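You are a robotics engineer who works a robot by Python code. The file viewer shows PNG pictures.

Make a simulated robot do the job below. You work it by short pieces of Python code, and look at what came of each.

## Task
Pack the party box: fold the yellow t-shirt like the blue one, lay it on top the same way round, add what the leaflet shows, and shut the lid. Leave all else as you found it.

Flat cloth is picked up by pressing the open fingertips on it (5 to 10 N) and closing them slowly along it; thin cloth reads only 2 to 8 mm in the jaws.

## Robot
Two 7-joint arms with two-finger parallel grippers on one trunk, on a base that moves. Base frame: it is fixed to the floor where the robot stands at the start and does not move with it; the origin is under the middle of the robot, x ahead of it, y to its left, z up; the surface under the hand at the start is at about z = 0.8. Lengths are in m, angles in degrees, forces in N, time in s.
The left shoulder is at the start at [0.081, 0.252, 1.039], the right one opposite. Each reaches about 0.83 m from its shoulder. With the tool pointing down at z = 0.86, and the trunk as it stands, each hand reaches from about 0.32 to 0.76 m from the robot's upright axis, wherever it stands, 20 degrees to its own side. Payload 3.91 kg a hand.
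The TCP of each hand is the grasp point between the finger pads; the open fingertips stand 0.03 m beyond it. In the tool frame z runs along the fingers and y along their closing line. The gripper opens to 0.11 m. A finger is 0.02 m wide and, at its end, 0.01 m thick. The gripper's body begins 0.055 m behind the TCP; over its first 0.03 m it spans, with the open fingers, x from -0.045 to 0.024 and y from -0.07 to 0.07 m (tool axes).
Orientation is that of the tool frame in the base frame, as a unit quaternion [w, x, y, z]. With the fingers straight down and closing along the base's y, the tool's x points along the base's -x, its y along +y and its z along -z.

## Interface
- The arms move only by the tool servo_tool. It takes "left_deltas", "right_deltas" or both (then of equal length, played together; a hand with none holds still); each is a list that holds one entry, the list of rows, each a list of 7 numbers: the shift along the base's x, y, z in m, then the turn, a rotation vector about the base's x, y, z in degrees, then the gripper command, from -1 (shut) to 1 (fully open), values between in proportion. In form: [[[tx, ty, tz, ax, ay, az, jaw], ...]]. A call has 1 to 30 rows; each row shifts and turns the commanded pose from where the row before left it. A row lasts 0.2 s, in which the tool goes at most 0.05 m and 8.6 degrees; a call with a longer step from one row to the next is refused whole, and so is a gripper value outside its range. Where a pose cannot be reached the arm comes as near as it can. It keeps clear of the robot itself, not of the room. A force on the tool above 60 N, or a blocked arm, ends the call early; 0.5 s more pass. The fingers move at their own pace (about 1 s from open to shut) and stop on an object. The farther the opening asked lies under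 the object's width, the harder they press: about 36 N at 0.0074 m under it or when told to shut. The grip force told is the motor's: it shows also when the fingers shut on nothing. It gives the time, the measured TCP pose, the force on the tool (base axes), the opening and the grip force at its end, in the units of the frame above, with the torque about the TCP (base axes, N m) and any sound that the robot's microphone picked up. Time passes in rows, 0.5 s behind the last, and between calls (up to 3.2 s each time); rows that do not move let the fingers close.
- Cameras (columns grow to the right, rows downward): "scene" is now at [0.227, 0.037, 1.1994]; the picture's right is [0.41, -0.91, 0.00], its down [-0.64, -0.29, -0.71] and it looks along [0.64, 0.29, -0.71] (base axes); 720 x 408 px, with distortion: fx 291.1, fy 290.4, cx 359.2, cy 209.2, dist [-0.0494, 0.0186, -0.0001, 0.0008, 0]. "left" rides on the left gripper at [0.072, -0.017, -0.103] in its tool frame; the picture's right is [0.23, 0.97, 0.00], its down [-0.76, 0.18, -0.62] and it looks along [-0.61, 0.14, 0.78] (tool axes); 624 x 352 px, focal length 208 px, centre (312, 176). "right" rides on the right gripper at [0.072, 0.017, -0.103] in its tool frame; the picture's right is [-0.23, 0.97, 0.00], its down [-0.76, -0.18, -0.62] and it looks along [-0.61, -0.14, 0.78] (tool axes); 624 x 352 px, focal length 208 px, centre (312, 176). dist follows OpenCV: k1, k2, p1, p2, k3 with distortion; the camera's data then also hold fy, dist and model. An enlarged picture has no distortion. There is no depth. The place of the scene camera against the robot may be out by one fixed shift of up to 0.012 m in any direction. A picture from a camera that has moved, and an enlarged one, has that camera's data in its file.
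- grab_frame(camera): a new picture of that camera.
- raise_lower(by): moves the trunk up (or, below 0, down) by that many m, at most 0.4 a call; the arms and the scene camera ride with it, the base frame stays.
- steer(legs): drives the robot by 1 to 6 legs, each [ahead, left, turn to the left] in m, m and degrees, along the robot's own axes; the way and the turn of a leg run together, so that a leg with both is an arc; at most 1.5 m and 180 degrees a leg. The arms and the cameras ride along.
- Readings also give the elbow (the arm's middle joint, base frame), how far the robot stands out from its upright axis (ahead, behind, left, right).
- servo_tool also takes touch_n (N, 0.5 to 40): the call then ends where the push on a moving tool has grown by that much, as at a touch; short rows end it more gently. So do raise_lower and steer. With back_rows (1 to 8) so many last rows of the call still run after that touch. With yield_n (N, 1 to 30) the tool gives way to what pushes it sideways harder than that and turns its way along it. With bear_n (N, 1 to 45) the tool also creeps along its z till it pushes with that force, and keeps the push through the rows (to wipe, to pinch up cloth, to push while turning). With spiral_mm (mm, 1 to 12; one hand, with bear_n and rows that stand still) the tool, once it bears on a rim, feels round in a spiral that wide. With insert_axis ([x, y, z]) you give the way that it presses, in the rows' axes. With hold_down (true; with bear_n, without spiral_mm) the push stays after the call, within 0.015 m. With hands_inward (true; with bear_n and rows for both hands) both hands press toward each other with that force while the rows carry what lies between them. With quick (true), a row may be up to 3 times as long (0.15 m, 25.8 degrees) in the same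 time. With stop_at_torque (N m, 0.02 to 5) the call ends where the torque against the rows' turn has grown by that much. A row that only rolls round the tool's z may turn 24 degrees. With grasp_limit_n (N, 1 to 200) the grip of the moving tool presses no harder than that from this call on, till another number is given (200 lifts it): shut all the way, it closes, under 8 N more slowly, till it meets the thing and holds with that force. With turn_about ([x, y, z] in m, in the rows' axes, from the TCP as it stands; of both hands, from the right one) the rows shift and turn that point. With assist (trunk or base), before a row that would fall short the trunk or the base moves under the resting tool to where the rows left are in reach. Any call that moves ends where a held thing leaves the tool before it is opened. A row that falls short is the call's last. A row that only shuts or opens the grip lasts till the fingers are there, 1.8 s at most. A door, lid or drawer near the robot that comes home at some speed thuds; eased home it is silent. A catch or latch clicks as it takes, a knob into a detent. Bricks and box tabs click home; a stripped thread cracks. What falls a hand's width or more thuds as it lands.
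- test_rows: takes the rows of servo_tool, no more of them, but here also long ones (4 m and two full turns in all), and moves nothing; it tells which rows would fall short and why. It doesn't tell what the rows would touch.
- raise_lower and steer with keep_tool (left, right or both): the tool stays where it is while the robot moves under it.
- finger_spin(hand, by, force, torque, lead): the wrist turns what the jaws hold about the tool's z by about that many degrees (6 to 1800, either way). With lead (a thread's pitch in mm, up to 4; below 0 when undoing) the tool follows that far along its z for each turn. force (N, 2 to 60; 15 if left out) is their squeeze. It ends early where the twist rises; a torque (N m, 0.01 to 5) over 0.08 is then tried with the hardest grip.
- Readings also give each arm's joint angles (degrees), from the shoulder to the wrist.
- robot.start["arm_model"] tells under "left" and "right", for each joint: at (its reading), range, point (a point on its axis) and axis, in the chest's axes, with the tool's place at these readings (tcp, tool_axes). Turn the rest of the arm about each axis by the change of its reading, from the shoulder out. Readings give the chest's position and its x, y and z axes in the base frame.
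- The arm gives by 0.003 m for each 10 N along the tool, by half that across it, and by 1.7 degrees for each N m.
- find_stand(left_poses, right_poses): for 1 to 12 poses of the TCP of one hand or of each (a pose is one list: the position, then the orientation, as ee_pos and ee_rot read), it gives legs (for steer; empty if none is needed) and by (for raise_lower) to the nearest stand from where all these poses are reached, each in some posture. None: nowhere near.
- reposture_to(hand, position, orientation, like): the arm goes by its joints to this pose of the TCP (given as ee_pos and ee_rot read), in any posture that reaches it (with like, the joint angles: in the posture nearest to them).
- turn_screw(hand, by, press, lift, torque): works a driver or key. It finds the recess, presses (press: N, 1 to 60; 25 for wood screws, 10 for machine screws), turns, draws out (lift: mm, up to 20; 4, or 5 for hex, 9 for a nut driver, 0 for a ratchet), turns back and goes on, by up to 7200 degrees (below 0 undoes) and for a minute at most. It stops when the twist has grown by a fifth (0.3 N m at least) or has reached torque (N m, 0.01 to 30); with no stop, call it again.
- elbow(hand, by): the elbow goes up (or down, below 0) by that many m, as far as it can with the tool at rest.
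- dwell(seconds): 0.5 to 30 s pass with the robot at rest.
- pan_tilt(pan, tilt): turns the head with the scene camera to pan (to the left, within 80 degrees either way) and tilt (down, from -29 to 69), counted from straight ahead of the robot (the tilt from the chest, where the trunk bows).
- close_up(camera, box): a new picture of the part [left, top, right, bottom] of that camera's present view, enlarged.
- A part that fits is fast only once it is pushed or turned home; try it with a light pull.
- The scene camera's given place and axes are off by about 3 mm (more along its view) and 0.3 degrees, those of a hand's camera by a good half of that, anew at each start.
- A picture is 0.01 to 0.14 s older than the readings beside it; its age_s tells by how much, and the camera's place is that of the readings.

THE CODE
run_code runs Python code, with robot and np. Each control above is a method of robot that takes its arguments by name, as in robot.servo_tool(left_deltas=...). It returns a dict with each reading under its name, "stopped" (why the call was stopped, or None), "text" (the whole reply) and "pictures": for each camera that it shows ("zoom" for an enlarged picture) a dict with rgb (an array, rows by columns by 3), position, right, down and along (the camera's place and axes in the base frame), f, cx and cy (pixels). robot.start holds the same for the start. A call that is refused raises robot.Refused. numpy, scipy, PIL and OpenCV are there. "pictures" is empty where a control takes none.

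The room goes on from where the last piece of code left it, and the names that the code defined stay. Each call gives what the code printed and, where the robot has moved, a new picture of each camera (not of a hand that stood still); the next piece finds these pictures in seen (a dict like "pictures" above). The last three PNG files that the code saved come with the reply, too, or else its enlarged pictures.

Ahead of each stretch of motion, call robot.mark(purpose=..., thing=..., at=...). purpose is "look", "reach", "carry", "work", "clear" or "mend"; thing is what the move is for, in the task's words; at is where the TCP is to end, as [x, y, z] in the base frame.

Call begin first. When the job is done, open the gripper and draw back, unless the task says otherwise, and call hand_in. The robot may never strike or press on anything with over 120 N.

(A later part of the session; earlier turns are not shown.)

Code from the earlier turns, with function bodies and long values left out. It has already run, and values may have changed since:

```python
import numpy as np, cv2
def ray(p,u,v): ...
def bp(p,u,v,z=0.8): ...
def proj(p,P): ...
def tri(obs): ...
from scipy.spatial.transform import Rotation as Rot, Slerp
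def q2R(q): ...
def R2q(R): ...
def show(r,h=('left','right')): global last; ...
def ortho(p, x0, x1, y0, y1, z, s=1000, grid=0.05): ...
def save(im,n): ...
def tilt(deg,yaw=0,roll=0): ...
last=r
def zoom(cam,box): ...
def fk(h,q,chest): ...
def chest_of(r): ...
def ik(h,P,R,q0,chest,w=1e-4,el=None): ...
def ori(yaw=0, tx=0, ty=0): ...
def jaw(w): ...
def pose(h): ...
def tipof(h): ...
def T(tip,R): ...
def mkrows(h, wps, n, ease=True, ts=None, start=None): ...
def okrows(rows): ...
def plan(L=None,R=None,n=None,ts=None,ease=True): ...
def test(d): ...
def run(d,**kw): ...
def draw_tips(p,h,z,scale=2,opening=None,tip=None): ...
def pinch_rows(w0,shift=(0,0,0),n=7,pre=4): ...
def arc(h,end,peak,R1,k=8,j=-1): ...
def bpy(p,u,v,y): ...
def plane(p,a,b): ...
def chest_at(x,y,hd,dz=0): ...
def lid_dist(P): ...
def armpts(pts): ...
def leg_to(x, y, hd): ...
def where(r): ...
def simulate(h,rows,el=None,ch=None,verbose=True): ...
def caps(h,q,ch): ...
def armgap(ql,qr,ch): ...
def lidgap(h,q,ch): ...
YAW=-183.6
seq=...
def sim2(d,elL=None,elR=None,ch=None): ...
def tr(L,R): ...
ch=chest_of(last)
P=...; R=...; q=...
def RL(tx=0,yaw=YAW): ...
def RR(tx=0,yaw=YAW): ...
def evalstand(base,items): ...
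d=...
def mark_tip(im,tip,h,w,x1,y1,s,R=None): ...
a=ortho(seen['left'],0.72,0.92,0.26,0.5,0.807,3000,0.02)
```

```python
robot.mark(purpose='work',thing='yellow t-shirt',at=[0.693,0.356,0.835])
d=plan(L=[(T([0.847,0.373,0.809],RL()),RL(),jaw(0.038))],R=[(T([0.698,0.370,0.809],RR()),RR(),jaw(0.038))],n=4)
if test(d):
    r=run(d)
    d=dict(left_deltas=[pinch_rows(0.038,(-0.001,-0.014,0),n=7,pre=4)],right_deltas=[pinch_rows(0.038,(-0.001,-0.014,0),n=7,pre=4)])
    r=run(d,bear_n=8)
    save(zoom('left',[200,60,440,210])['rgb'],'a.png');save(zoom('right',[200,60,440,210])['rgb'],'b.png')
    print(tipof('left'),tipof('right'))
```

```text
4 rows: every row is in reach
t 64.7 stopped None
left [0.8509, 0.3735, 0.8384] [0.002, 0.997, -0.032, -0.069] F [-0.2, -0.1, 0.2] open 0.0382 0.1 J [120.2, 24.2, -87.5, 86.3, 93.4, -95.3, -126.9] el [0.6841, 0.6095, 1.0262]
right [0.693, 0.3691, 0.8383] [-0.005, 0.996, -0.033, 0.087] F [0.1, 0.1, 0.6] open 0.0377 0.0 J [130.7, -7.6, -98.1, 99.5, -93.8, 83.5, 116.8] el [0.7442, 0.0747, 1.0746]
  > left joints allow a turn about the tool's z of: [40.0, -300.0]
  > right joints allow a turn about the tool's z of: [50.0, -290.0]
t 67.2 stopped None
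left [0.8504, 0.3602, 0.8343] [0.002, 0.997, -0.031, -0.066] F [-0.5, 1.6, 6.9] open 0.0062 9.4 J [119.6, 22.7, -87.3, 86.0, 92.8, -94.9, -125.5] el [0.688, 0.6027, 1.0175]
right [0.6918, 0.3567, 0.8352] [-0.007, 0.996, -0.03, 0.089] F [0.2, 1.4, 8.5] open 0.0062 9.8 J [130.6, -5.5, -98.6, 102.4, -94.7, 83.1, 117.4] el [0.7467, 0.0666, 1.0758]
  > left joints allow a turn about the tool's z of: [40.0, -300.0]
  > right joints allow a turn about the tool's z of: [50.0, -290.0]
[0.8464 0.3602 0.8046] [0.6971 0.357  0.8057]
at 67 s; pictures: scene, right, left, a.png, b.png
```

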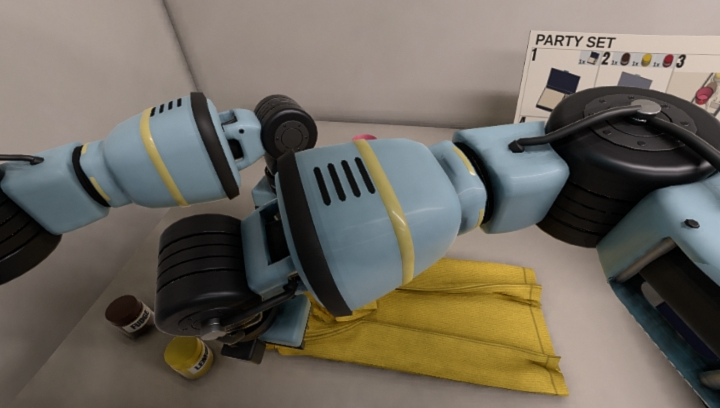

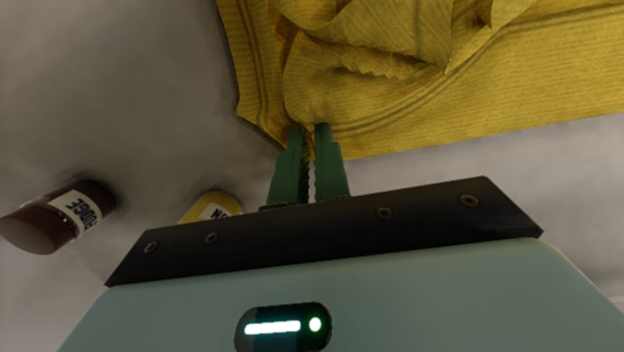

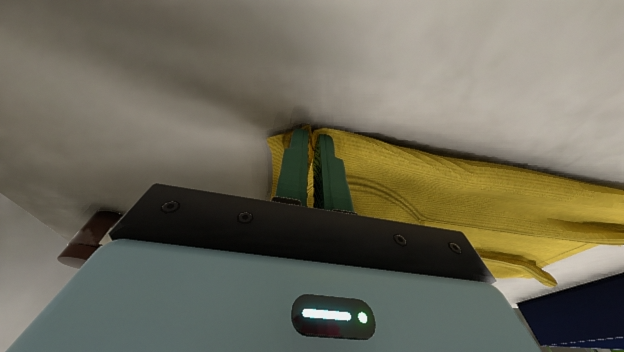

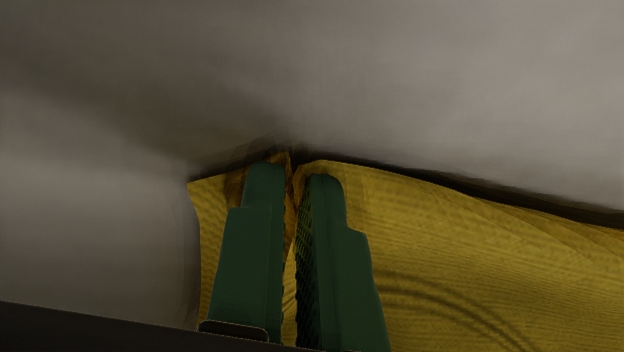

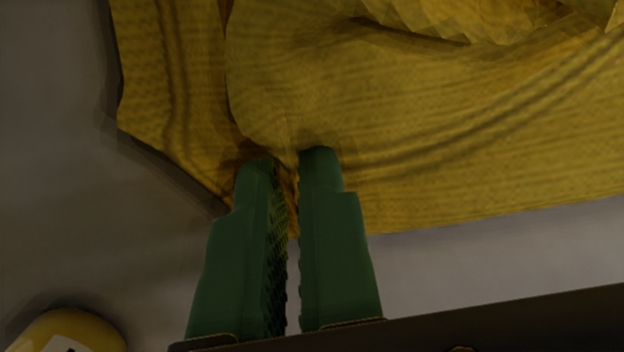

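```python
def hw(yl,z,tx):
    f=(0.36-yl)/(0.36-0.014)
    a=[0.8464+(0.825-0.8464)*f,yl,z];b=[0.697+(0.674-0.697)*f,0.357+(0.027-0.357)*f,z]
    return (T(a,RL(tx)),RL(tx),-1),(T(b,RR(tx)),RR(tx),-1)
W=[hw(0.345,0.83,0),hw(0.30,0.868,3),hw(0.225,0.885,7)]
d=plan(L=[w[0] for w in W],R=[w[1] for w in W],n=12)
sim2(d)
if test(d):
    robot.mark(purpose='work',thing='yellow t-shirt',at=[0.67,0.017,0.85])
    r=run(d)
```

```text
gap [0.044 0.043 0.042 0.041 0.039 0.037 0.036 0.035 0.035 0.035 0.035 0.034] 
lid 0.305 0.04 elY 0.601 err 0.0 [ 119.   -4.  -72.   68.   84. -115. -118.] [129.  21. -83. 130. -92.  92. 119.]
12 rows: every row is in reach
t 70.1 stopped None
left [0.8418, 0.2208, 0.9096] [-0.058, 0.995, -0.027, -0.075] F [0.5, -0.4, 0.0] open 0.006 8.3 J [129.9, -2.2, -89.5, 67.9, 100.6, -102.3, -117.9] el [0.7099, 0.4627, 1.08]
right [0.6844, 0.2247, 0.9115] [-0.057, 0.994, -0.037, 0.083] F [1.0, 0.2, -0.6] open 0.0048 36.3 J [136.1, 20.9, -89.7, 129.7, -89.4, 84.6, 119.3] el [0.7488, -0.0892, 1.1114]
  > left joints allow a turn about the tool's z of: [50.0, -300.0]
  > right joints allow a turn about the tool's z of: [50.0, -290.0]
at 70 s; pictures: scene, right, left
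```

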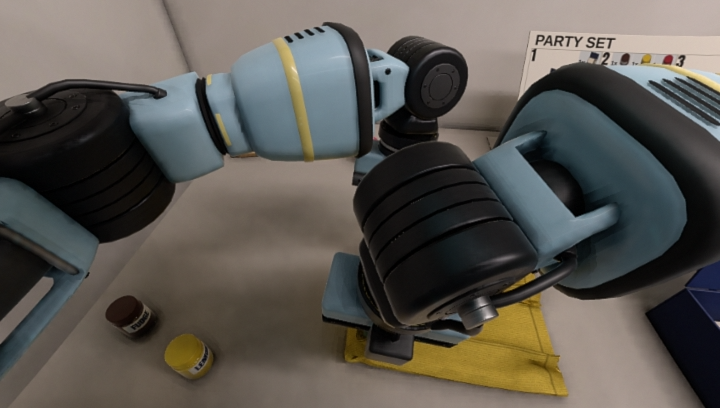

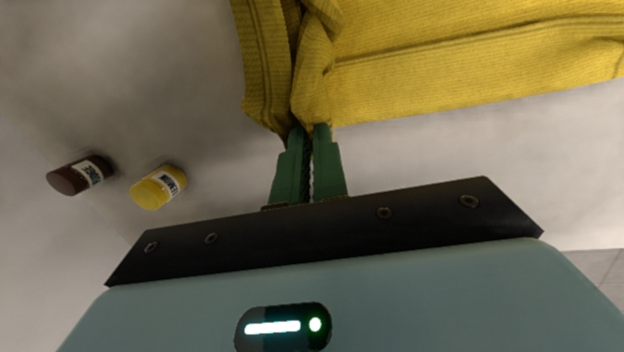

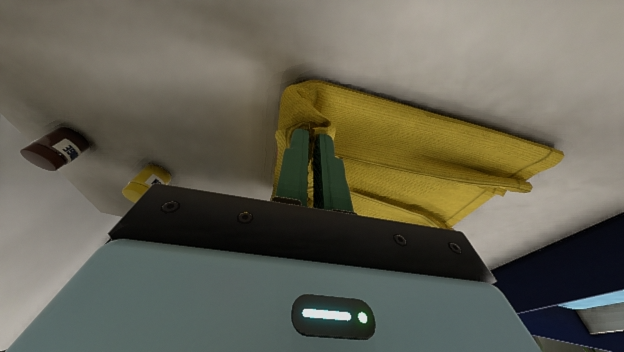

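```python
b0=np.array(last['robot x, y, heading']);b1=np.array([0.305,0.10,-9])
ql=np.array(last['left_joint angles']);qr=np.array(last['right_joint angles'])
for s in (0.25,0.5,0.75,1):
    ch=chest_at(*(b0+(b1-b0)*s));ql,e1,_,pl=ik('left',*pose('left'),ql,ch,el=1.08);qr,e2,_,pr=ik('right',*pose('right'),qr,ch,el=1.11)
    print(ql.round(0),qr.round(0),round(e1+e2,4),round(armgap(ql,qr,ch),3),round(lidgap('right',qr,ch),3))
b1=np.array([0.31,0.115,-8])
r=robot.steer(legs=[leg_to(*b1)],keep_tool='both');show(r);where(r)
W=[hw(0.13,0.878,12),hw(0.06,0.85,17),hw(0.02,0.826,20)]
d=plan(L=[w[0] for w in W],R=[w[1] for w in W],n=15)
sim2(d);ok=test(d)
```

```text
[ 131.    8.  -90.   77.  102. -102. -115.] [136.  12. -89. 121. -89.  84. 116.] 0.0 0.044 0.055
[ 131.   18.  -90.   85.  102. -102. -114.] [136.   4. -89. 113. -90.  84. 113.] 0.0 0.046 0.067
[ 131.   28.  -91.   92.  102. -102. -114.] [136.  -5. -89. 104. -89.  83. 108.] 0.0 0.047 0.084
[ 132.   38.  -92.   97.  102. -102. -114.] [136. -14. -90.  94. -88.  82. 104.] 0.0 0.046 0.106
t 73.2 stopped None
left [0.8408, 0.2218, 0.9088] [-0.06, 0.995, -0.029, -0.074] F [-0.8, -0.6, 0.0] open 0.006 8.2 J [129.5, 34.3, -89.2, 96.1, 100.9, -103.2, -112.7] el [0.7349, 0.4758, 1.0718]
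right [0.684, 0.2248, 0.9111] [-0.061, 0.994, -0.036, 0.082] F [0.6, 0.2, 0.0] open 0.0048 36.0 J [134.8, -9.6, -89.0, 99.4, -90.0, 82.7, 106.2] el [0.6818, -0.1075, 1.1056]
base [0.3136, 0.112, -7.6] out [0.627, 0.315, 0.481, 0.315] chest [0.3755, 0.1065, 1.0532] [0.8266, -0.1137, -0.5511] [-0.303, 0.211]
gap [0.047 0.048 0.049 0.05  0.051 0.051 0.051 0.051 0.051 0.051 0.051 0.051
 0.051 0.051 0.05 ] 
lid 0.065 0.076 elY 0.47 err 0.0 [ 130.  -10. -104.   56.  105. -103. -110.] [ 137.   33. -107.  136. -101.   57.  104.]
15 rows: every row is in reach
at 73 s; pictures: scene
```

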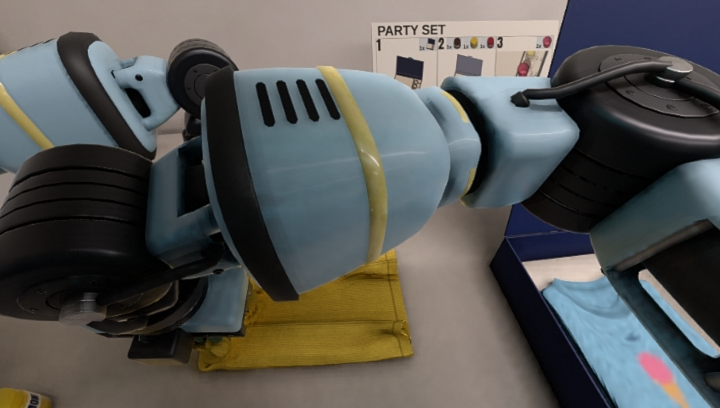

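```python
r=run(d)
print(tipof('left'),tipof('right'))
p=robot.grab_frame(camera='scene')['pictures']['scene']
save(ortho(p,0.6,0.92,-0.12,0.3,0.81,2000),'a.png')
save(ortho(robot.grab_frame(camera='right')['pictures']['right'],0.6,0.92,-0.12,0.3,0.81,2000),'b.png')
save(ortho(robot.grab_frame(camera='left')['pictures']['left'],0.6,0.92,-0.12,0.3,0.81,2000),'c.png')
```

```text
t 76.7 stopped None
left [0.8297, 0.0095, 0.8553] [-0.17, 0.983, -0.017, -0.075] F [-1.6, 1.2, 1.1] open 0.0044 36.0 J [127.2, -9.1, -99.2, 55.8, 100.4, -105.3, -109.8] el [0.7359, 0.2304, 1.061]
right [0.6714, 0.0219, 0.8541] [-0.174, 0.98, -0.047, 0.081] F [0.6, 0.6, 1.1] open 0.0047 35.4 J [123.7, 34.7, -93.0, 135.3, -103.8, 68.9, 100.7] el [0.6226, -0.3462, 1.0436]
  > left joints allow a turn about the tool's z of: [60.0, -230.0]
  > right joints allow a turn about the tool's z of: [70.0, -280.0]
[0.8255 0.0196 0.8274] [0.6767 0.0319 0.8263]
at 77 s; pictures: scene, right, left, a.png, b.png, c.png
```

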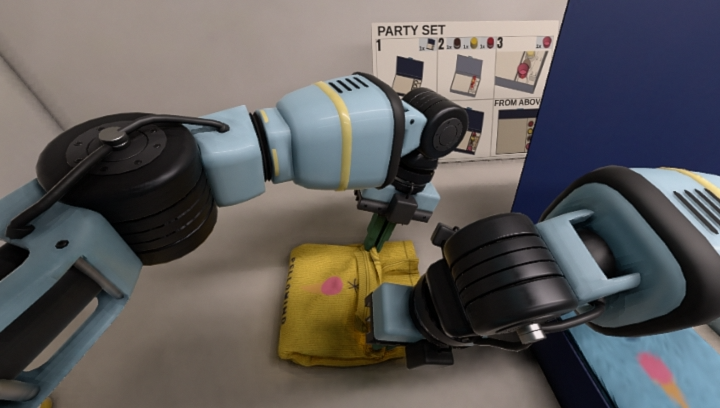

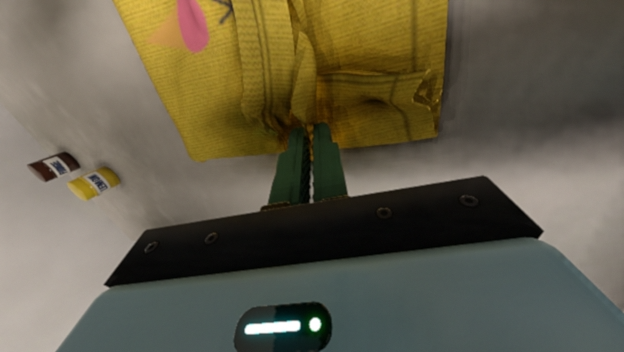

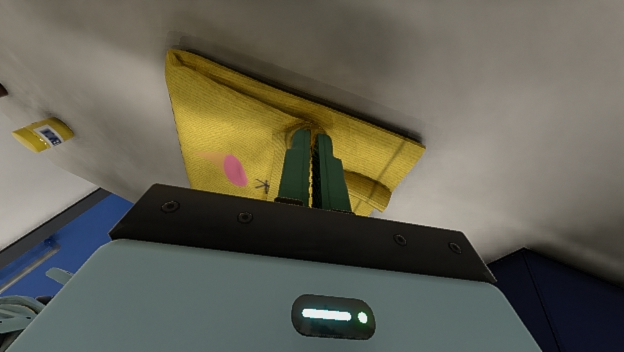

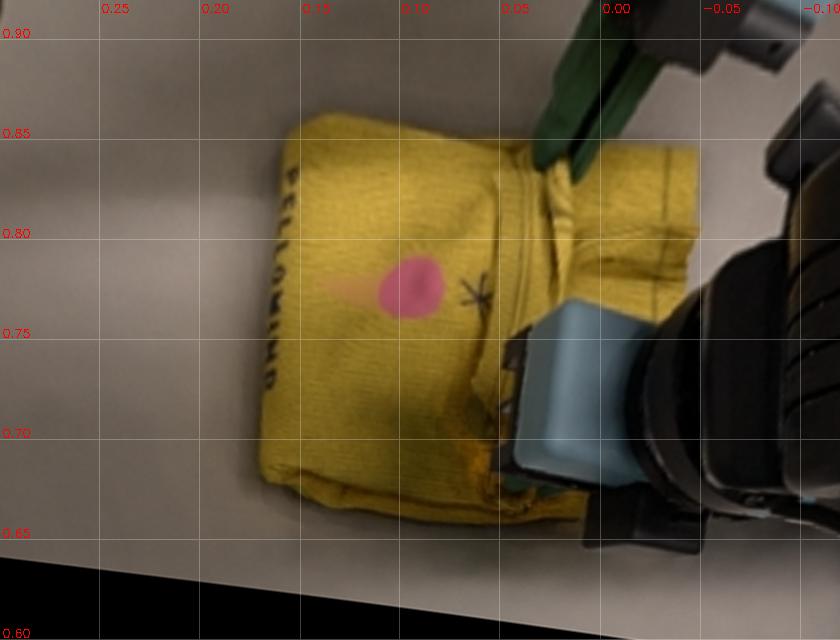

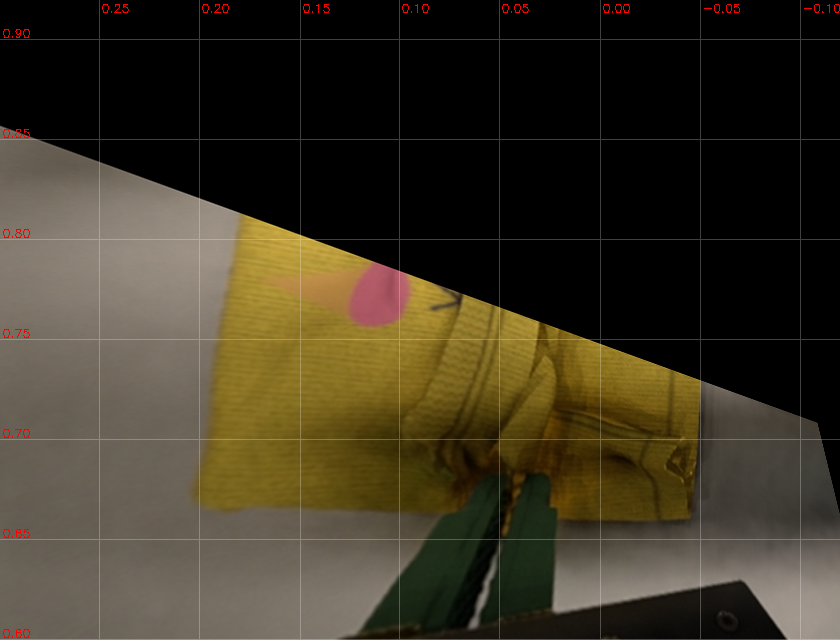

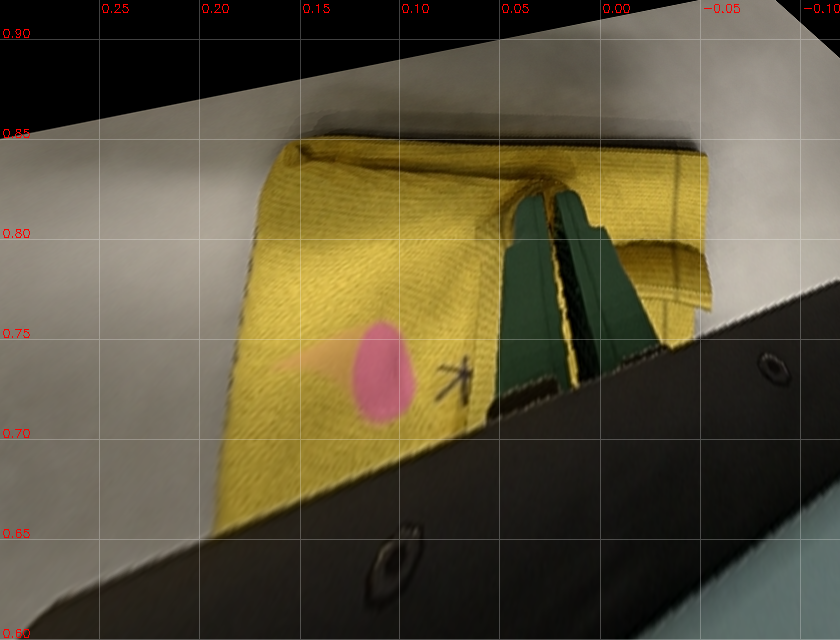

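```python
S=seen['scene'];Rr=seen['right'];Ll=seen['left']
print('scoop',tri([(S,332,286),(Ll,235,170),(Rr,193,18)]))
print('star',tri([(S,354,285),(Ll,264,185)]))
save(zoom('scene',[260,220,440,380])['rgb'],'a.png')
save(zoom('left',[140,30,440,220])['rgb'],'b.png')
save(zoom('scene',[485,90,555,165])['rgb'],'c.png')
```

```text
scoop (array([0.7656, 0.0899, 0.8292]), [0.0030537132392301825, 0.0023806999235035094, 0.003916388844569316])
star (array([0.7595, 0.0595, 0.8305]), [0.001380602259904477, 0.001380602259904505])
at 77 s; pictures: a.png, b.png, c.png
```

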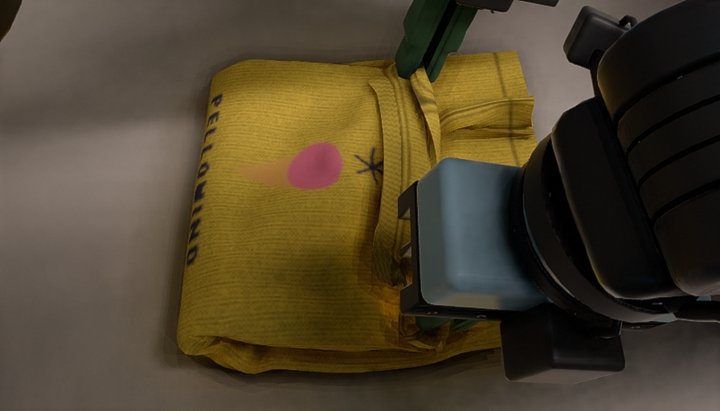

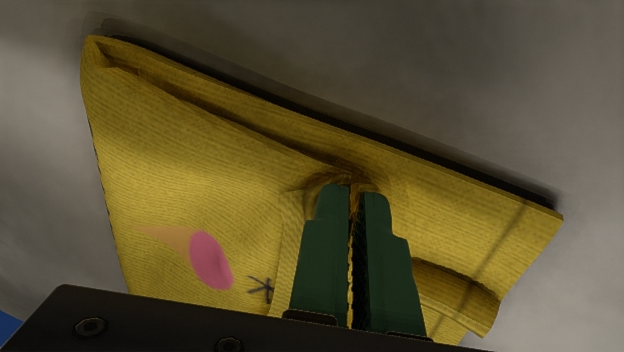

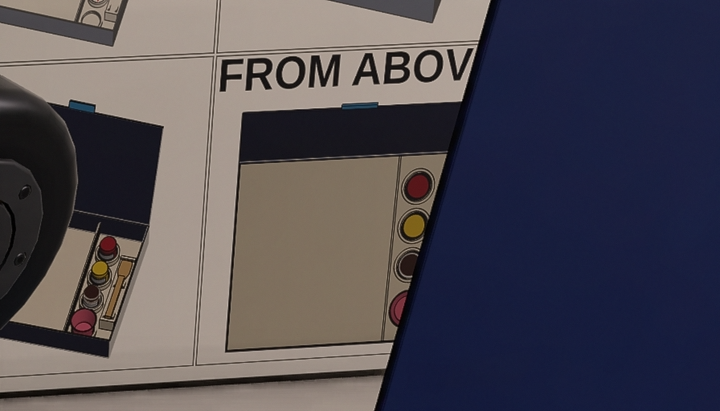

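```python
def hw2(y,z,tx,dy=0.010):
    a=[0.8255+(y-0.02)*0.05,y,z+0.003*(z>0.9)];b=[0.6755+(y-0.02)*0.05,y+dy,z]
    return (T(a,RL(tx)),RL(tx),-1),(T(b,RR(tx)),RR(tx),-1)
W=[hw2(0.035,0.875,17),hw2(0.07,0.935,12),hw2(0.12,0.972,6)]
d=plan(L=[w[0] for w in W],R=[w[1] for w in W],n=12)
sim2(d)
if test(d):
    robot.mark(purpose='mend',thing='yellow t-shirt',at=[0.67,0.0,0.85])
    r=run(d)
    S=robot.grab_frame(camera='scene')['pictures']['scene']
    save(ortho(robot.grab_frame(camera='right')['pictures']['right'],0.6,0.92,-0.12,0.3,0.805,2000),'b.png')
    save(ortho(robot.grab_frame(camera='left')['pictures']['left'],0.6,0.92,-0.12,0.3,0.805,2000),'c.png')
```

```text
gap [0.048 0.048 0.047 0.047 0.046 0.046 0.045 0.045 0.045 0.045 0.045 0.045] 
lid 0.068 0.06 elY 0.372 err 0.0 [ 132.   16.  -76.   81.  102. -115. -106.] [121.  -1. -62. 112. -93. 114. 105.]
12 rows: every row is in reach
t 79.8 stopped None
left [0.8357, 0.1172, 1.0041] [-0.053, 0.996, -0.028, -0.071] F [-0.7, 0.3, -1.0] open 0.0043 36.1 J [143.5, 16.5, -93.8, 80.3, 114.4, -103.7, -110.4] el [0.7411, 0.3754, 1.1539]
right [0.673, 0.1284, 1.0006] [-0.058, 0.994, -0.036, 0.085] F [0.7, 0.5, 0.0] open 0.0047 36.1 J [144.4, 7.2, -81.8, 112.3, -77.5, 87.1, 103.4] el [0.6594, -0.2014, 1.1671]
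  > left joints allow a turn about the tool's z of: [60.0, -300.0]
  > right joints allow a turn about the tool's z of: [80.0, -270.0]
at 80 s; pictures: scene, right, left, b.png, c.png
```

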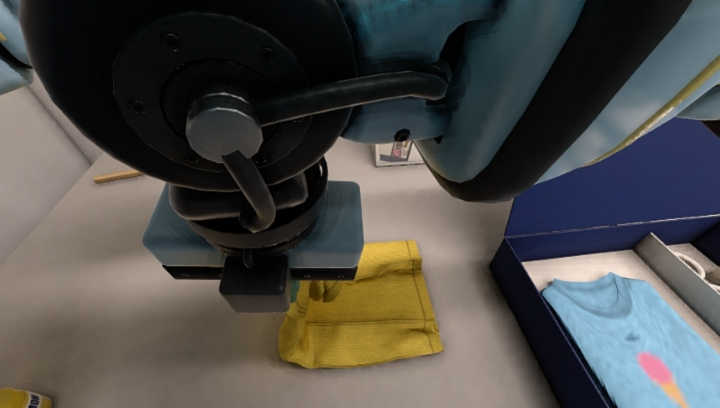

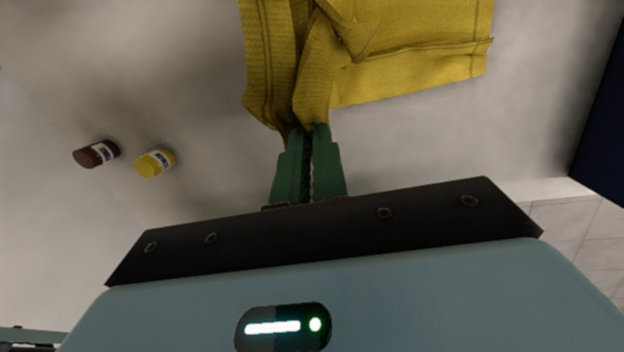

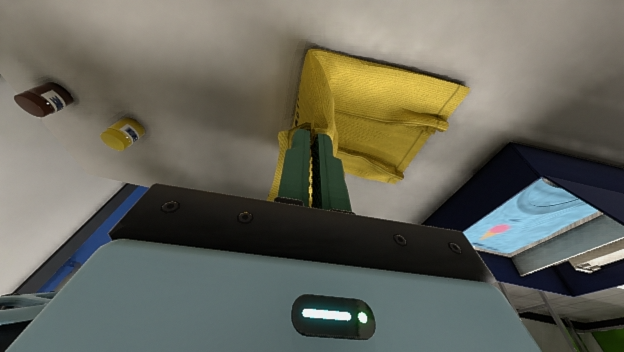

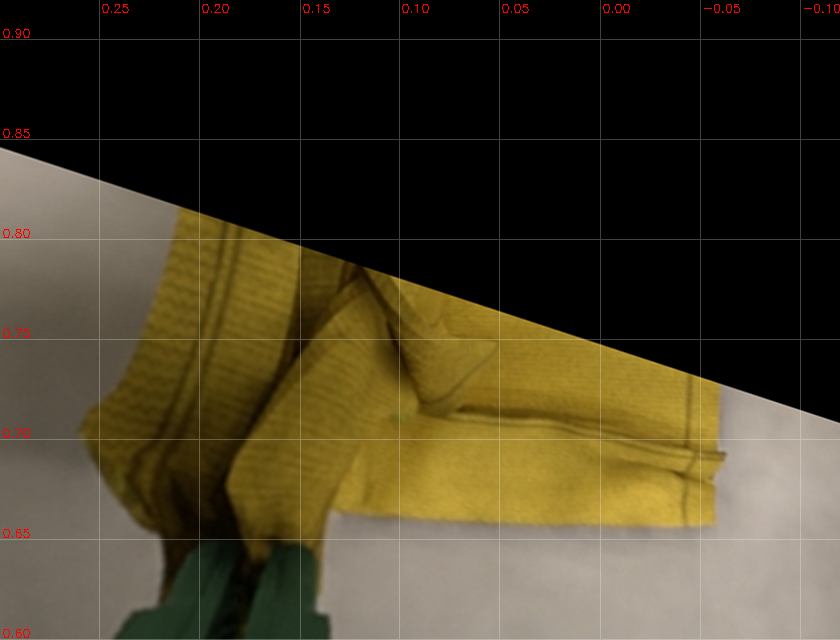

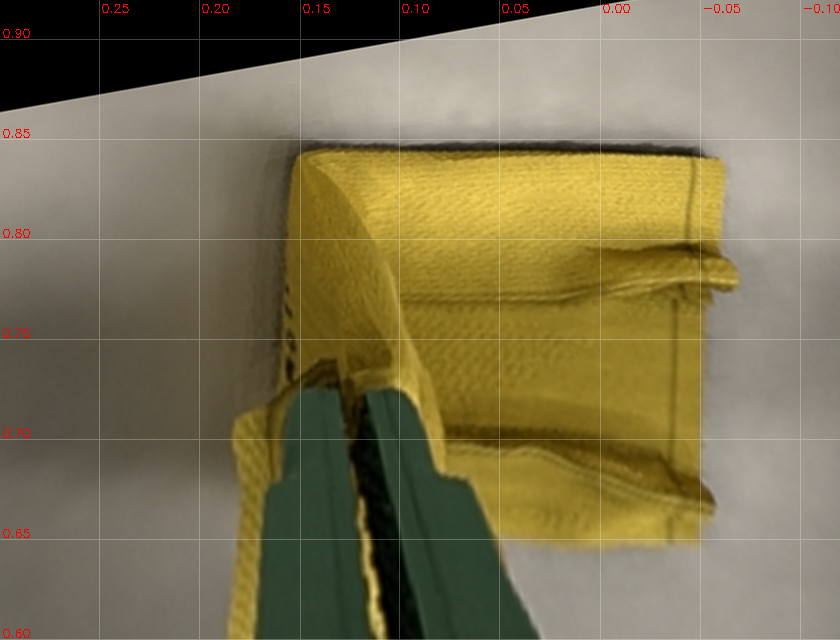

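```python
W=[hw2(0.105,0.984,6),hw2(0.045,0.915,10),hw2(-0.02,0.83,14)]
d=plan(L=[w[0] for w in W],R=[w[1] for w in W],n=16,ts=[0.2,0.6,1])
sim2(d,elL=1.1,elR=1.1)
if test(d):
    r=run(d)
    print(tipof('left'),tipof('right'),lidgap('left',last['left_joint angles'],chest_of(last)))
    save(ortho(robot.grab_frame(camera='scene')['pictures']['scene'],0.6,0.92,-0.12,0.3,0.81,2000),'a.png')
    save(ortho(robot.grab_frame(camera='right')['pictures']['right'],0.6,0.92,-0.12,0.3,0.805,2000),'b.png')
    save(ortho(robot.grab_frame(camera='left')['pictures']['left'],0.6,0.92,-0.12,0.3,0.805,2000),'c.png')
```

```text
gap [0.046 0.045 0.045 0.044 0.044 0.044 0.046 0.048 0.05  0.05  0.05  0.05
 0.05  0.05  0.051 0.051] 
lid 0.047 0.078 elY 0.371 err 0.0 [ 136.  -15. -115.   50.  120.  -93. -115.] [ 136.   38. -104.  137.  -98.   65.   98.]
16 rows: every row is in reach
t 84.8 stopped None
left [0.8252, -0.0273, 0.8586] [-0.115, 0.991, -0.022, -0.072] F [-1.2, 0.3, 0.8] open 0.0044 35.9 J [128.9, -12.8, -102.3, 51.9, 106.0, -98.1, -111.5] el [0.7263, 0.2082, 1.0713]
right [0.6681, -0.0175, 0.8591] [-0.122, 0.988, -0.041, 0.084] F [1.9, 0.1, 0.6] open 0.0047 36.1 J [125.1, 39.4, -93.4, 137.0, -100.9, 73.9, 96.2] el [0.6035, -0.3695, 1.0553]
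  > left joints allow a turn about the tool's z of: [60.0, 0.0]
  > right joints allow a turn about the tool's z of: [80.0, -270.0]
[ 0.8211 -0.0204  0.8297] [ 0.6734 -0.0105  0.8304] 0.04890949167189292
at 85 s; pictures: scene, right, left, a.png, b.png, c.png
```

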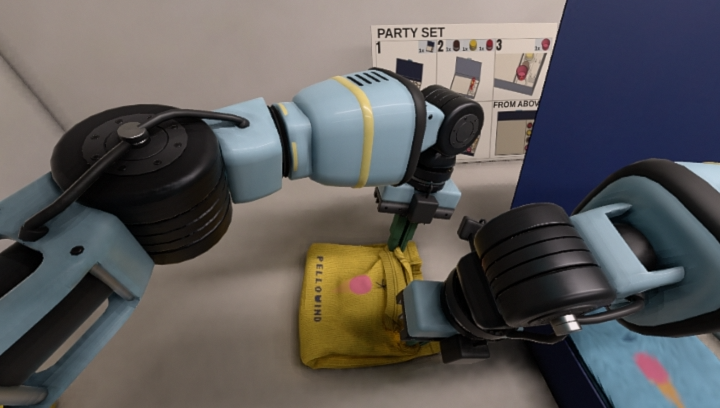

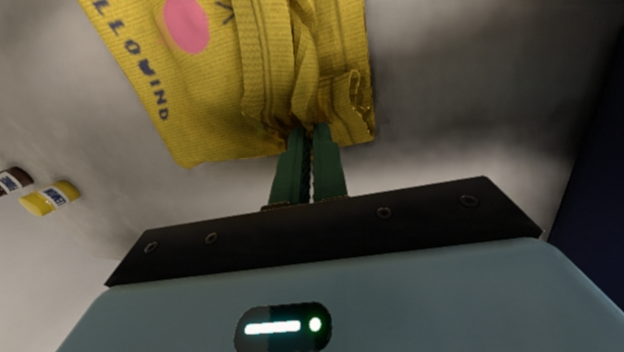

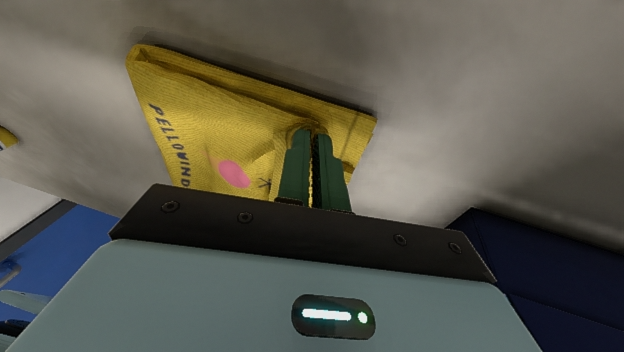

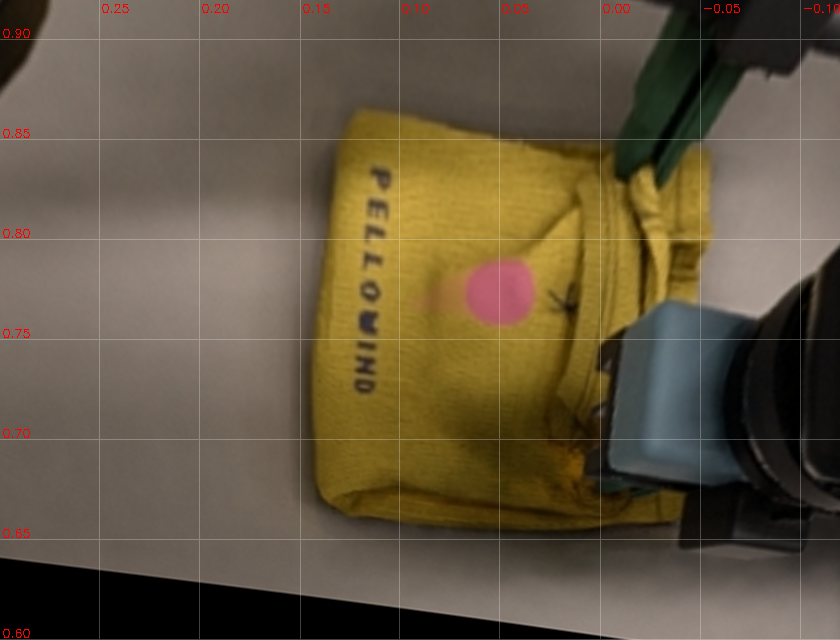

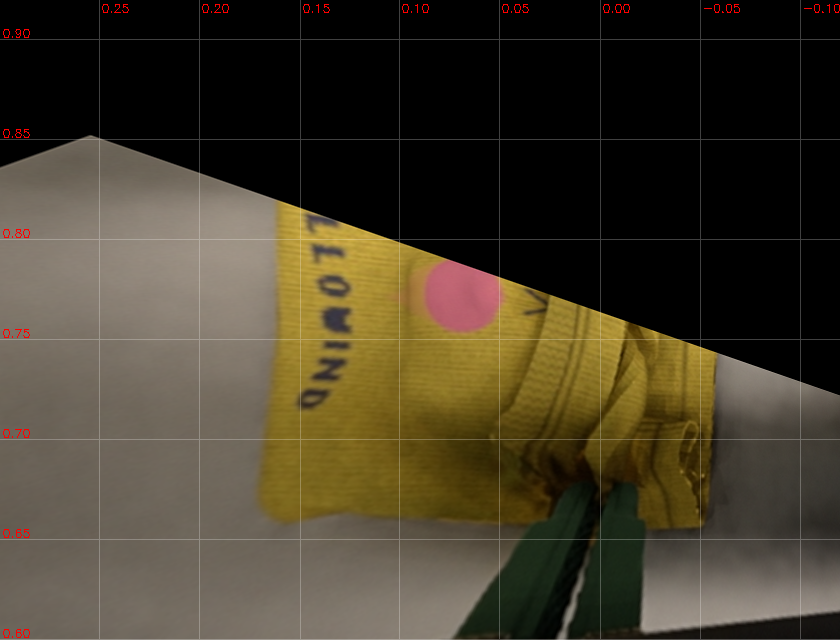

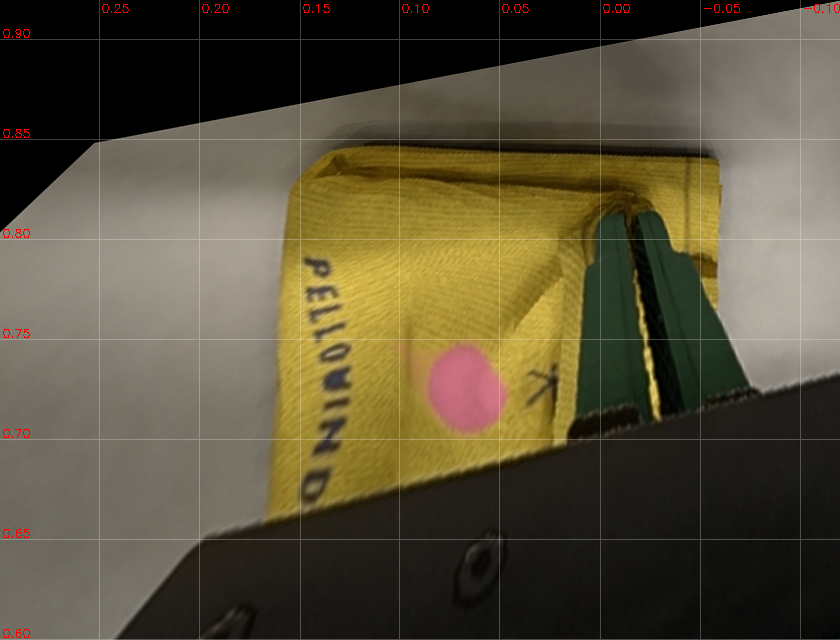

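```python
tl,tr_=tipof('left'),tipof('right');j=jaw(0.02)
def rel(t,Rf,dy,dz,tx,j): return (T(t+[0,dy,dz],Rf(tx)),Rf(tx),j)
seqr=[(-0.004,-0.003,13,-1),(-0.005,-0.003,13,j),(-0.006,-0.003,13,j),(-0.03,-0.007,7,j),(-0.055,-0.004,1,j),(-0.06,0.02,0,j),(-0.045,0.045,0,j)]
d=plan(L=[rel(tl,RL,*s) for s in seqr],R=[rel(tr_,RR,*s) for s in seqr],n=14,ts=np.array([1,2,4,7,10,12,14])/14,ease=False)
sim2(d)
if test(d):
    robot.mark(purpose='clear',thing='yellow t-shirt',at=[0.668,-0.055,0.9])
    r=run(d)
    S=robot.grab_frame(camera='scene')['pictures']['scene']
    save(ortho(S,0.6,0.92,-0.12,0.3,0.815,2000),'a.png')
    save(zoom('scene',[280,220,480,380])['rgb'],'b.png')
```

```text
gap [0.049 0.049 0.049 0.049 0.049 0.049 0.049 0.049 0.049 0.049 0.049 0.049
 0.049 0.049] 
lid 0.017 0.1 elY 0.217 err 0.0 [ 128.  -11.  -89.   52.  101.  -96. -111.] [124.  38. -81. 136. -93.  96.  93.]
14 rows: left hand would fall short: row 11, 12 (row 11: the arm would meet the robot's body; short by 0.005 m and 0.0 degrees; another posture of the arm reaches the last pose; with assist the robot looks for a place from which the rows are in reach)
at 85 s; pictures: scene
```

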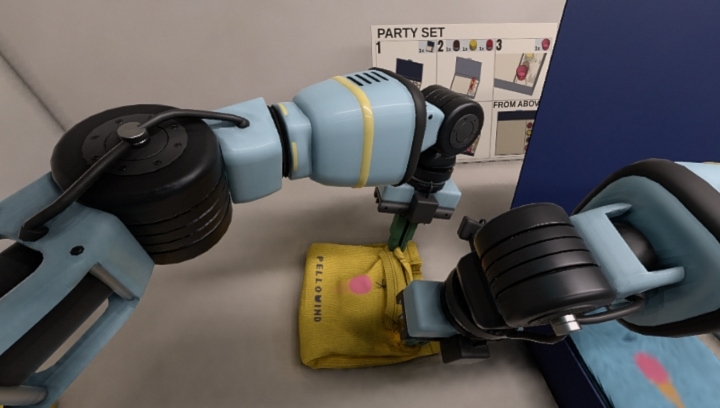

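```python
seqr=[(-0.004,-0.003,12,-1),(-0.005,-0.003,12,j),(-0.006,-0.003,12,j),(-0.025,-0.007,7,j),(-0.044,-0.004,1,j),(-0.046,0.02,0,j),(-0.025,0.045,0,j)]
d=plan(L=[rel(tl,RL,*s) for s in seqr],R=[rel(tr_,RR,*s) for s in seqr],n=14,ts=np.array([1,2,4,7,10,12,14])/14,ease=False)
sim2(d)
if test(d):
    robot.mark(purpose='clear',thing='yellow t-shirt',at=[0.668,-0.035,0.9])
    r=run(d)
    S=robot.grab_frame(camera='scene')['pictures']['scene']
    save(ortho(S,0.6,0.92,-0.12,0.3,0.815,2000),'a.png')
    save(zoom('scene',[280,220,480,380])['rgb'],'b.png')
```

```text
gap [0.049 0.049 0.049 0.049 0.049 0.049 0.049 0.049 0.049 0.049 0.049 0.049
 0.049 0.049] 
lid 0.03 0.109 elY 0.241 err 0.0 [ 128.   -7.  -88.   59.  101.  -95. -109.] [124.  33. -81. 135. -93.  97.  96.]
14 rows: every row is in reach
t 88.0 stopped None
left [0.8285, -0.0452, 0.9053] [0.0, 0.997, -0.032, -0.071] F [-0.3, -0.1, -0.6] open 0.0205 0.0 J [130.9, -7.3, -93.2, 57.9, 106.3, -93.2, -110.5] el [0.7348, 0.2389, 1.0857]
right [0.6673, -0.036, 0.9053] [-0.004, 0.996, -0.031, 0.086] F [-0.1, 0.1, 0.0] open 0.0206 0.0 J [135.2, 33.9, -91.5, 134.6, -89.2, 87.2, 96.5] el [0.619, -0.3418, 1.1048]
  > left joints allow a turn about the tool's z of: [60.0, -210.0]
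  > right joints allow a turn about the tool's z of: [70.0, -260.0]
at 88 s; pictures: scene, right, left, a.png, b.png
```

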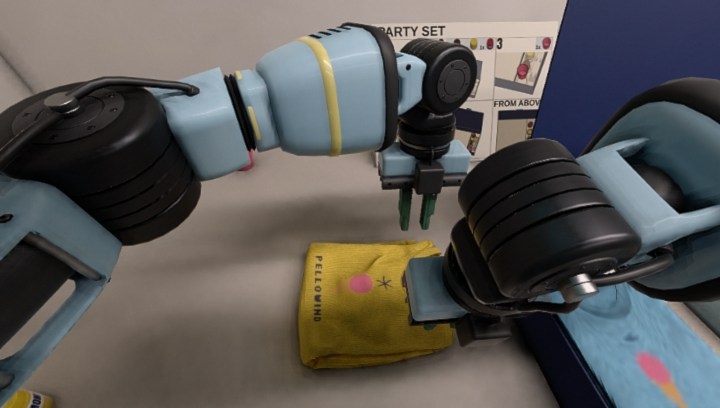

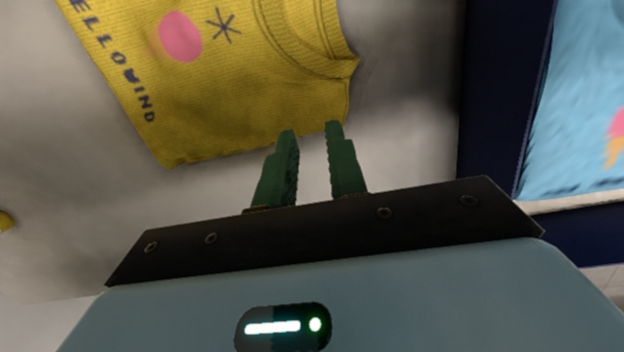

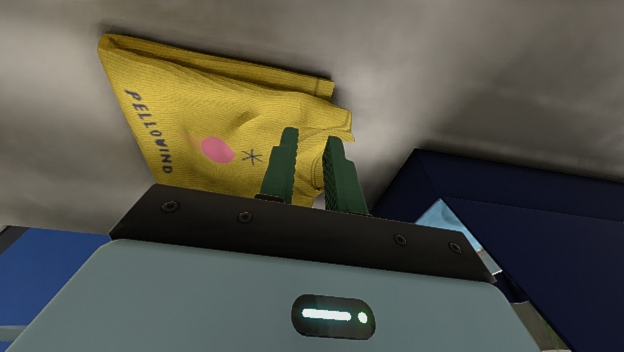

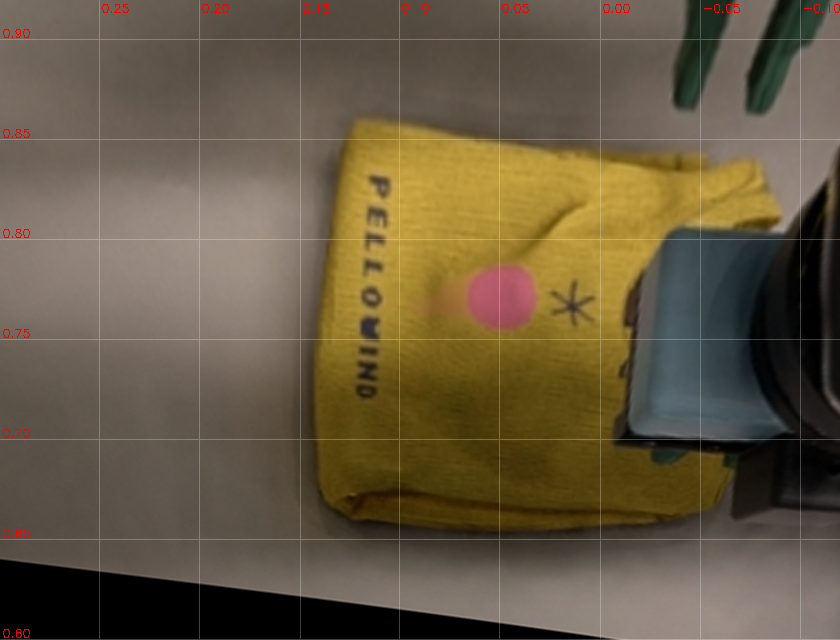

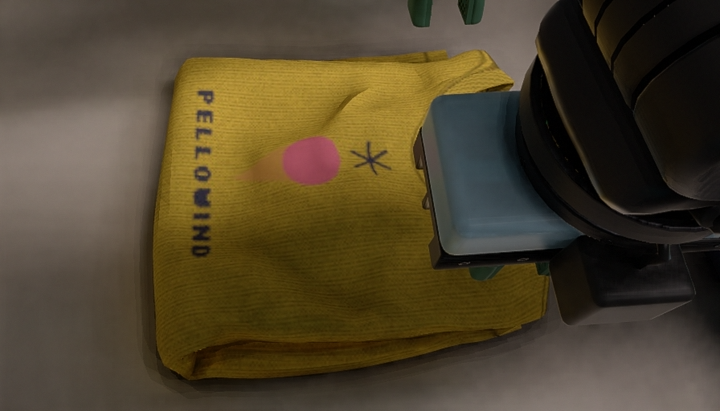

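```python
j=jaw(0.05)
d=plan(L=[(T([0.828,0.04,0.878],RL()),RL(),jaw(0.04)),(T([0.832,0.097,0.858],RL()),RL(),j)],R=[(T([0.68,0.05,0.878],RR()),RR(),jaw(0.04)),(T([0.684,0.106,0.858],RR()),RR(),j)],n=8)
if test(d):
    robot.mark(purpose='reach',thing='yellow t-shirt',at=[0.679,0.106,0.84])
    r=run(d)
    Rr=robot.grab_frame(camera='right')['pictures']['right'];Ll=robot.grab_frame(camera='left')['pictures']['left']
    a=ortho(Rr,0.62,0.82,-0.04,0.2,0.825,3000,0.02);mark_tip(a,tipof('right'),'right',0.05,0.82,0.2,3000);save(a,'a.png')
    a=ortho(Ll,0.72,0.9,-0.04,0.2,0.825,3000,0.02);mark_tip(a,tipof('left'),'left',0.05,0.9,0.2,3000);save(a,'b.png')
```

```text
8 rows: every row is in reach
t 90.6 stopped None
left [0.8351, 0.0963, 0.8861] [0.004, 0.997, -0.033, -0.067] F [0.2, -1.0, -0.2] open 0.0505 0.1 J [129.7, 18.7, -94.7, 86.6, 104.0, -89.6, -108.6] el [0.7559, 0.3874, 1.084]
right [0.6793, 0.1055, 0.8877] [0.0, 0.996, -0.032, 0.089] F [0.1, -0.1, -0.9] open 0.0506 0.1 J [133.0, 6.6, -93.1, 117.1, -92.0, 86.3, 106.4] el [0.6802, -0.1984, 1.1042]
  > left joints allow a turn about the tool's z of: [60.0, -300.0]
  > right joints allow a turn about the tool's z of: [60.0, -270.0]
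at 91 s; pictures: scene, right, left, a.png, b.png
```

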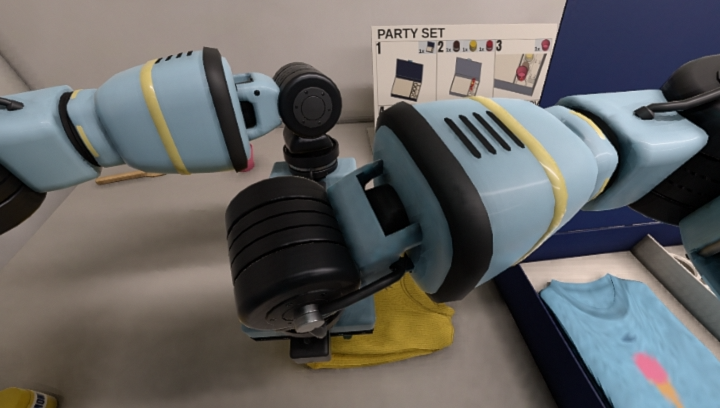

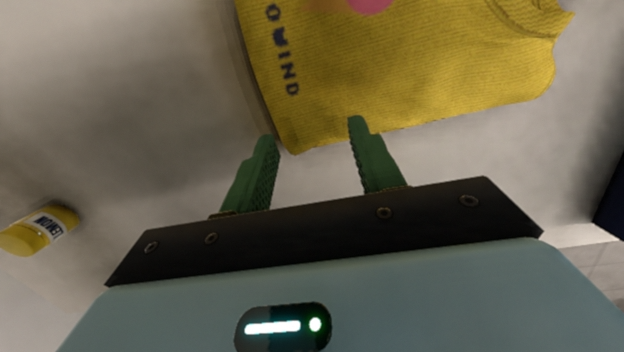

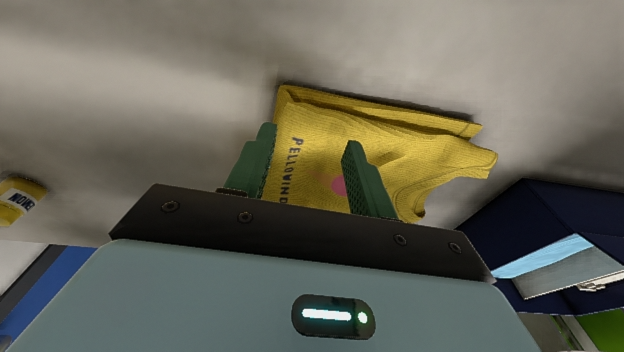

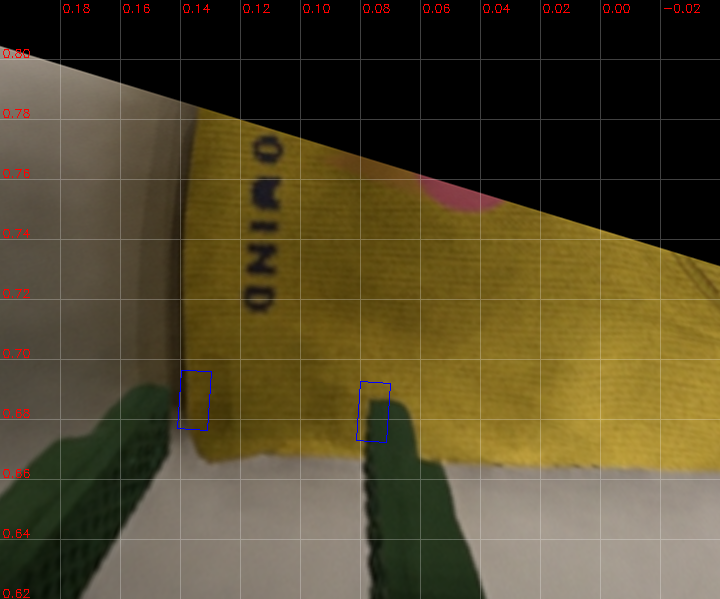

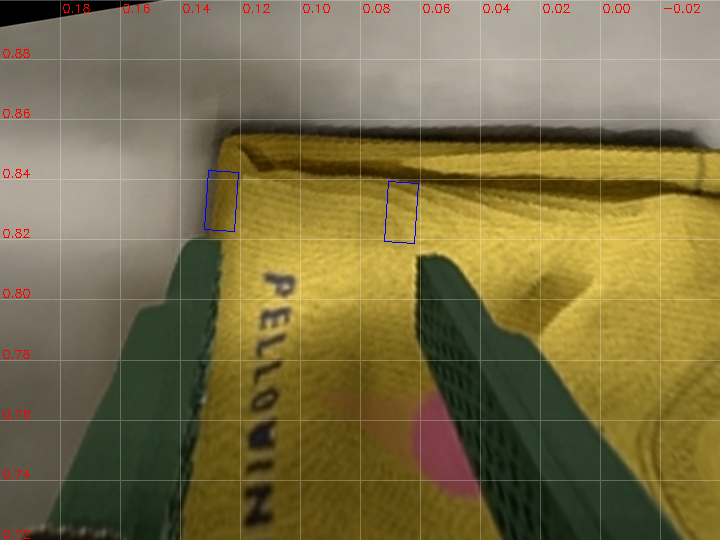

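```python
j=jaw(0.046)
d=plan(L=[(T([0.832,0.094,0.813],RL()),RL(),j)],R=[(T([0.684,0.106,0.813],RR()),RR(),j)],n=5)
if test(d):
    r=run(d)
    save(zoom('left',[200,50,440,210])['rgb'],'c.png')
    d=dict(left_deltas=[pinch_rows(0.046,(-0.001,-0.016,0),n=8,pre=5)],right_deltas=[pinch_rows(0.046,(-0.001,-0.016,0),n=8,pre=5)])
    r=run(d,bear_n=9)
    save(zoom('left',[200,50,440,210])['rgb'],'a.png');save(zoom('right',[200,50,440,210])['rgb'],'b.png')
    print(tipof('left'),tipof('right'))
```

```text
5 rows: every row is in reach
t 92.0 stopped None
left [0.8363, 0.0948, 0.8437] [-0.001, 0.997, -0.032, -0.072] F [0.5, -0.7, 1.7] open 0.0467 0.2 J [125.5, 17.9, -96.2, 85.6, 100.6, -87.2, -108.9] el [0.7574, 0.3818, 1.0621]
right [0.6799, 0.1061, 0.8434] [-0.004, 0.996, -0.031, 0.085] F [0.8, 1.9, 0.3] open 0.0464 0.1 J [128.5, 6.2, -97.5, 117.0, -97.9, 83.4, 107.3] el [0.6842, -0.1985, 1.0756]
  > left joints allow a turn about the tool's z of: [60.0, -300.0]
  > right joints allow a turn about the tool's z of: [70.0, -280.0]
t 95.3 stopped None
left [0.8332, 0.0804, 0.8383] [0.0, 0.997, -0.03, -0.07] F [-0.1, 0.9, 7.2] open 0.0073 8.0 J [124.5, 15.5, -95.9, 83.9, 99.8, -86.9, -108.0] el [0.7592, 0.3697, 1.0529]
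right [0.6798, 0.0915, 0.8393] [-0.008, 0.996, -0.031, 0.089] F [1.4, 2.0, 9.6] open 0.0083 34.9 J [128.1, 9.0, -98.2, 119.4, -99.5, 82.8, 107.3] el [0.6818, -0.2115, 1.0726]
  > left joints allow a turn about the tool's z of: [60.0, -300.0]
  > right joints allow a turn about the tool's z of: [70.0, -280.0]
[0.829  0.0805 0.8086] [0.6851 0.0918 0.8098]
at 95 s; pictures: scene, right, left, c.png, a.png, b.png
```

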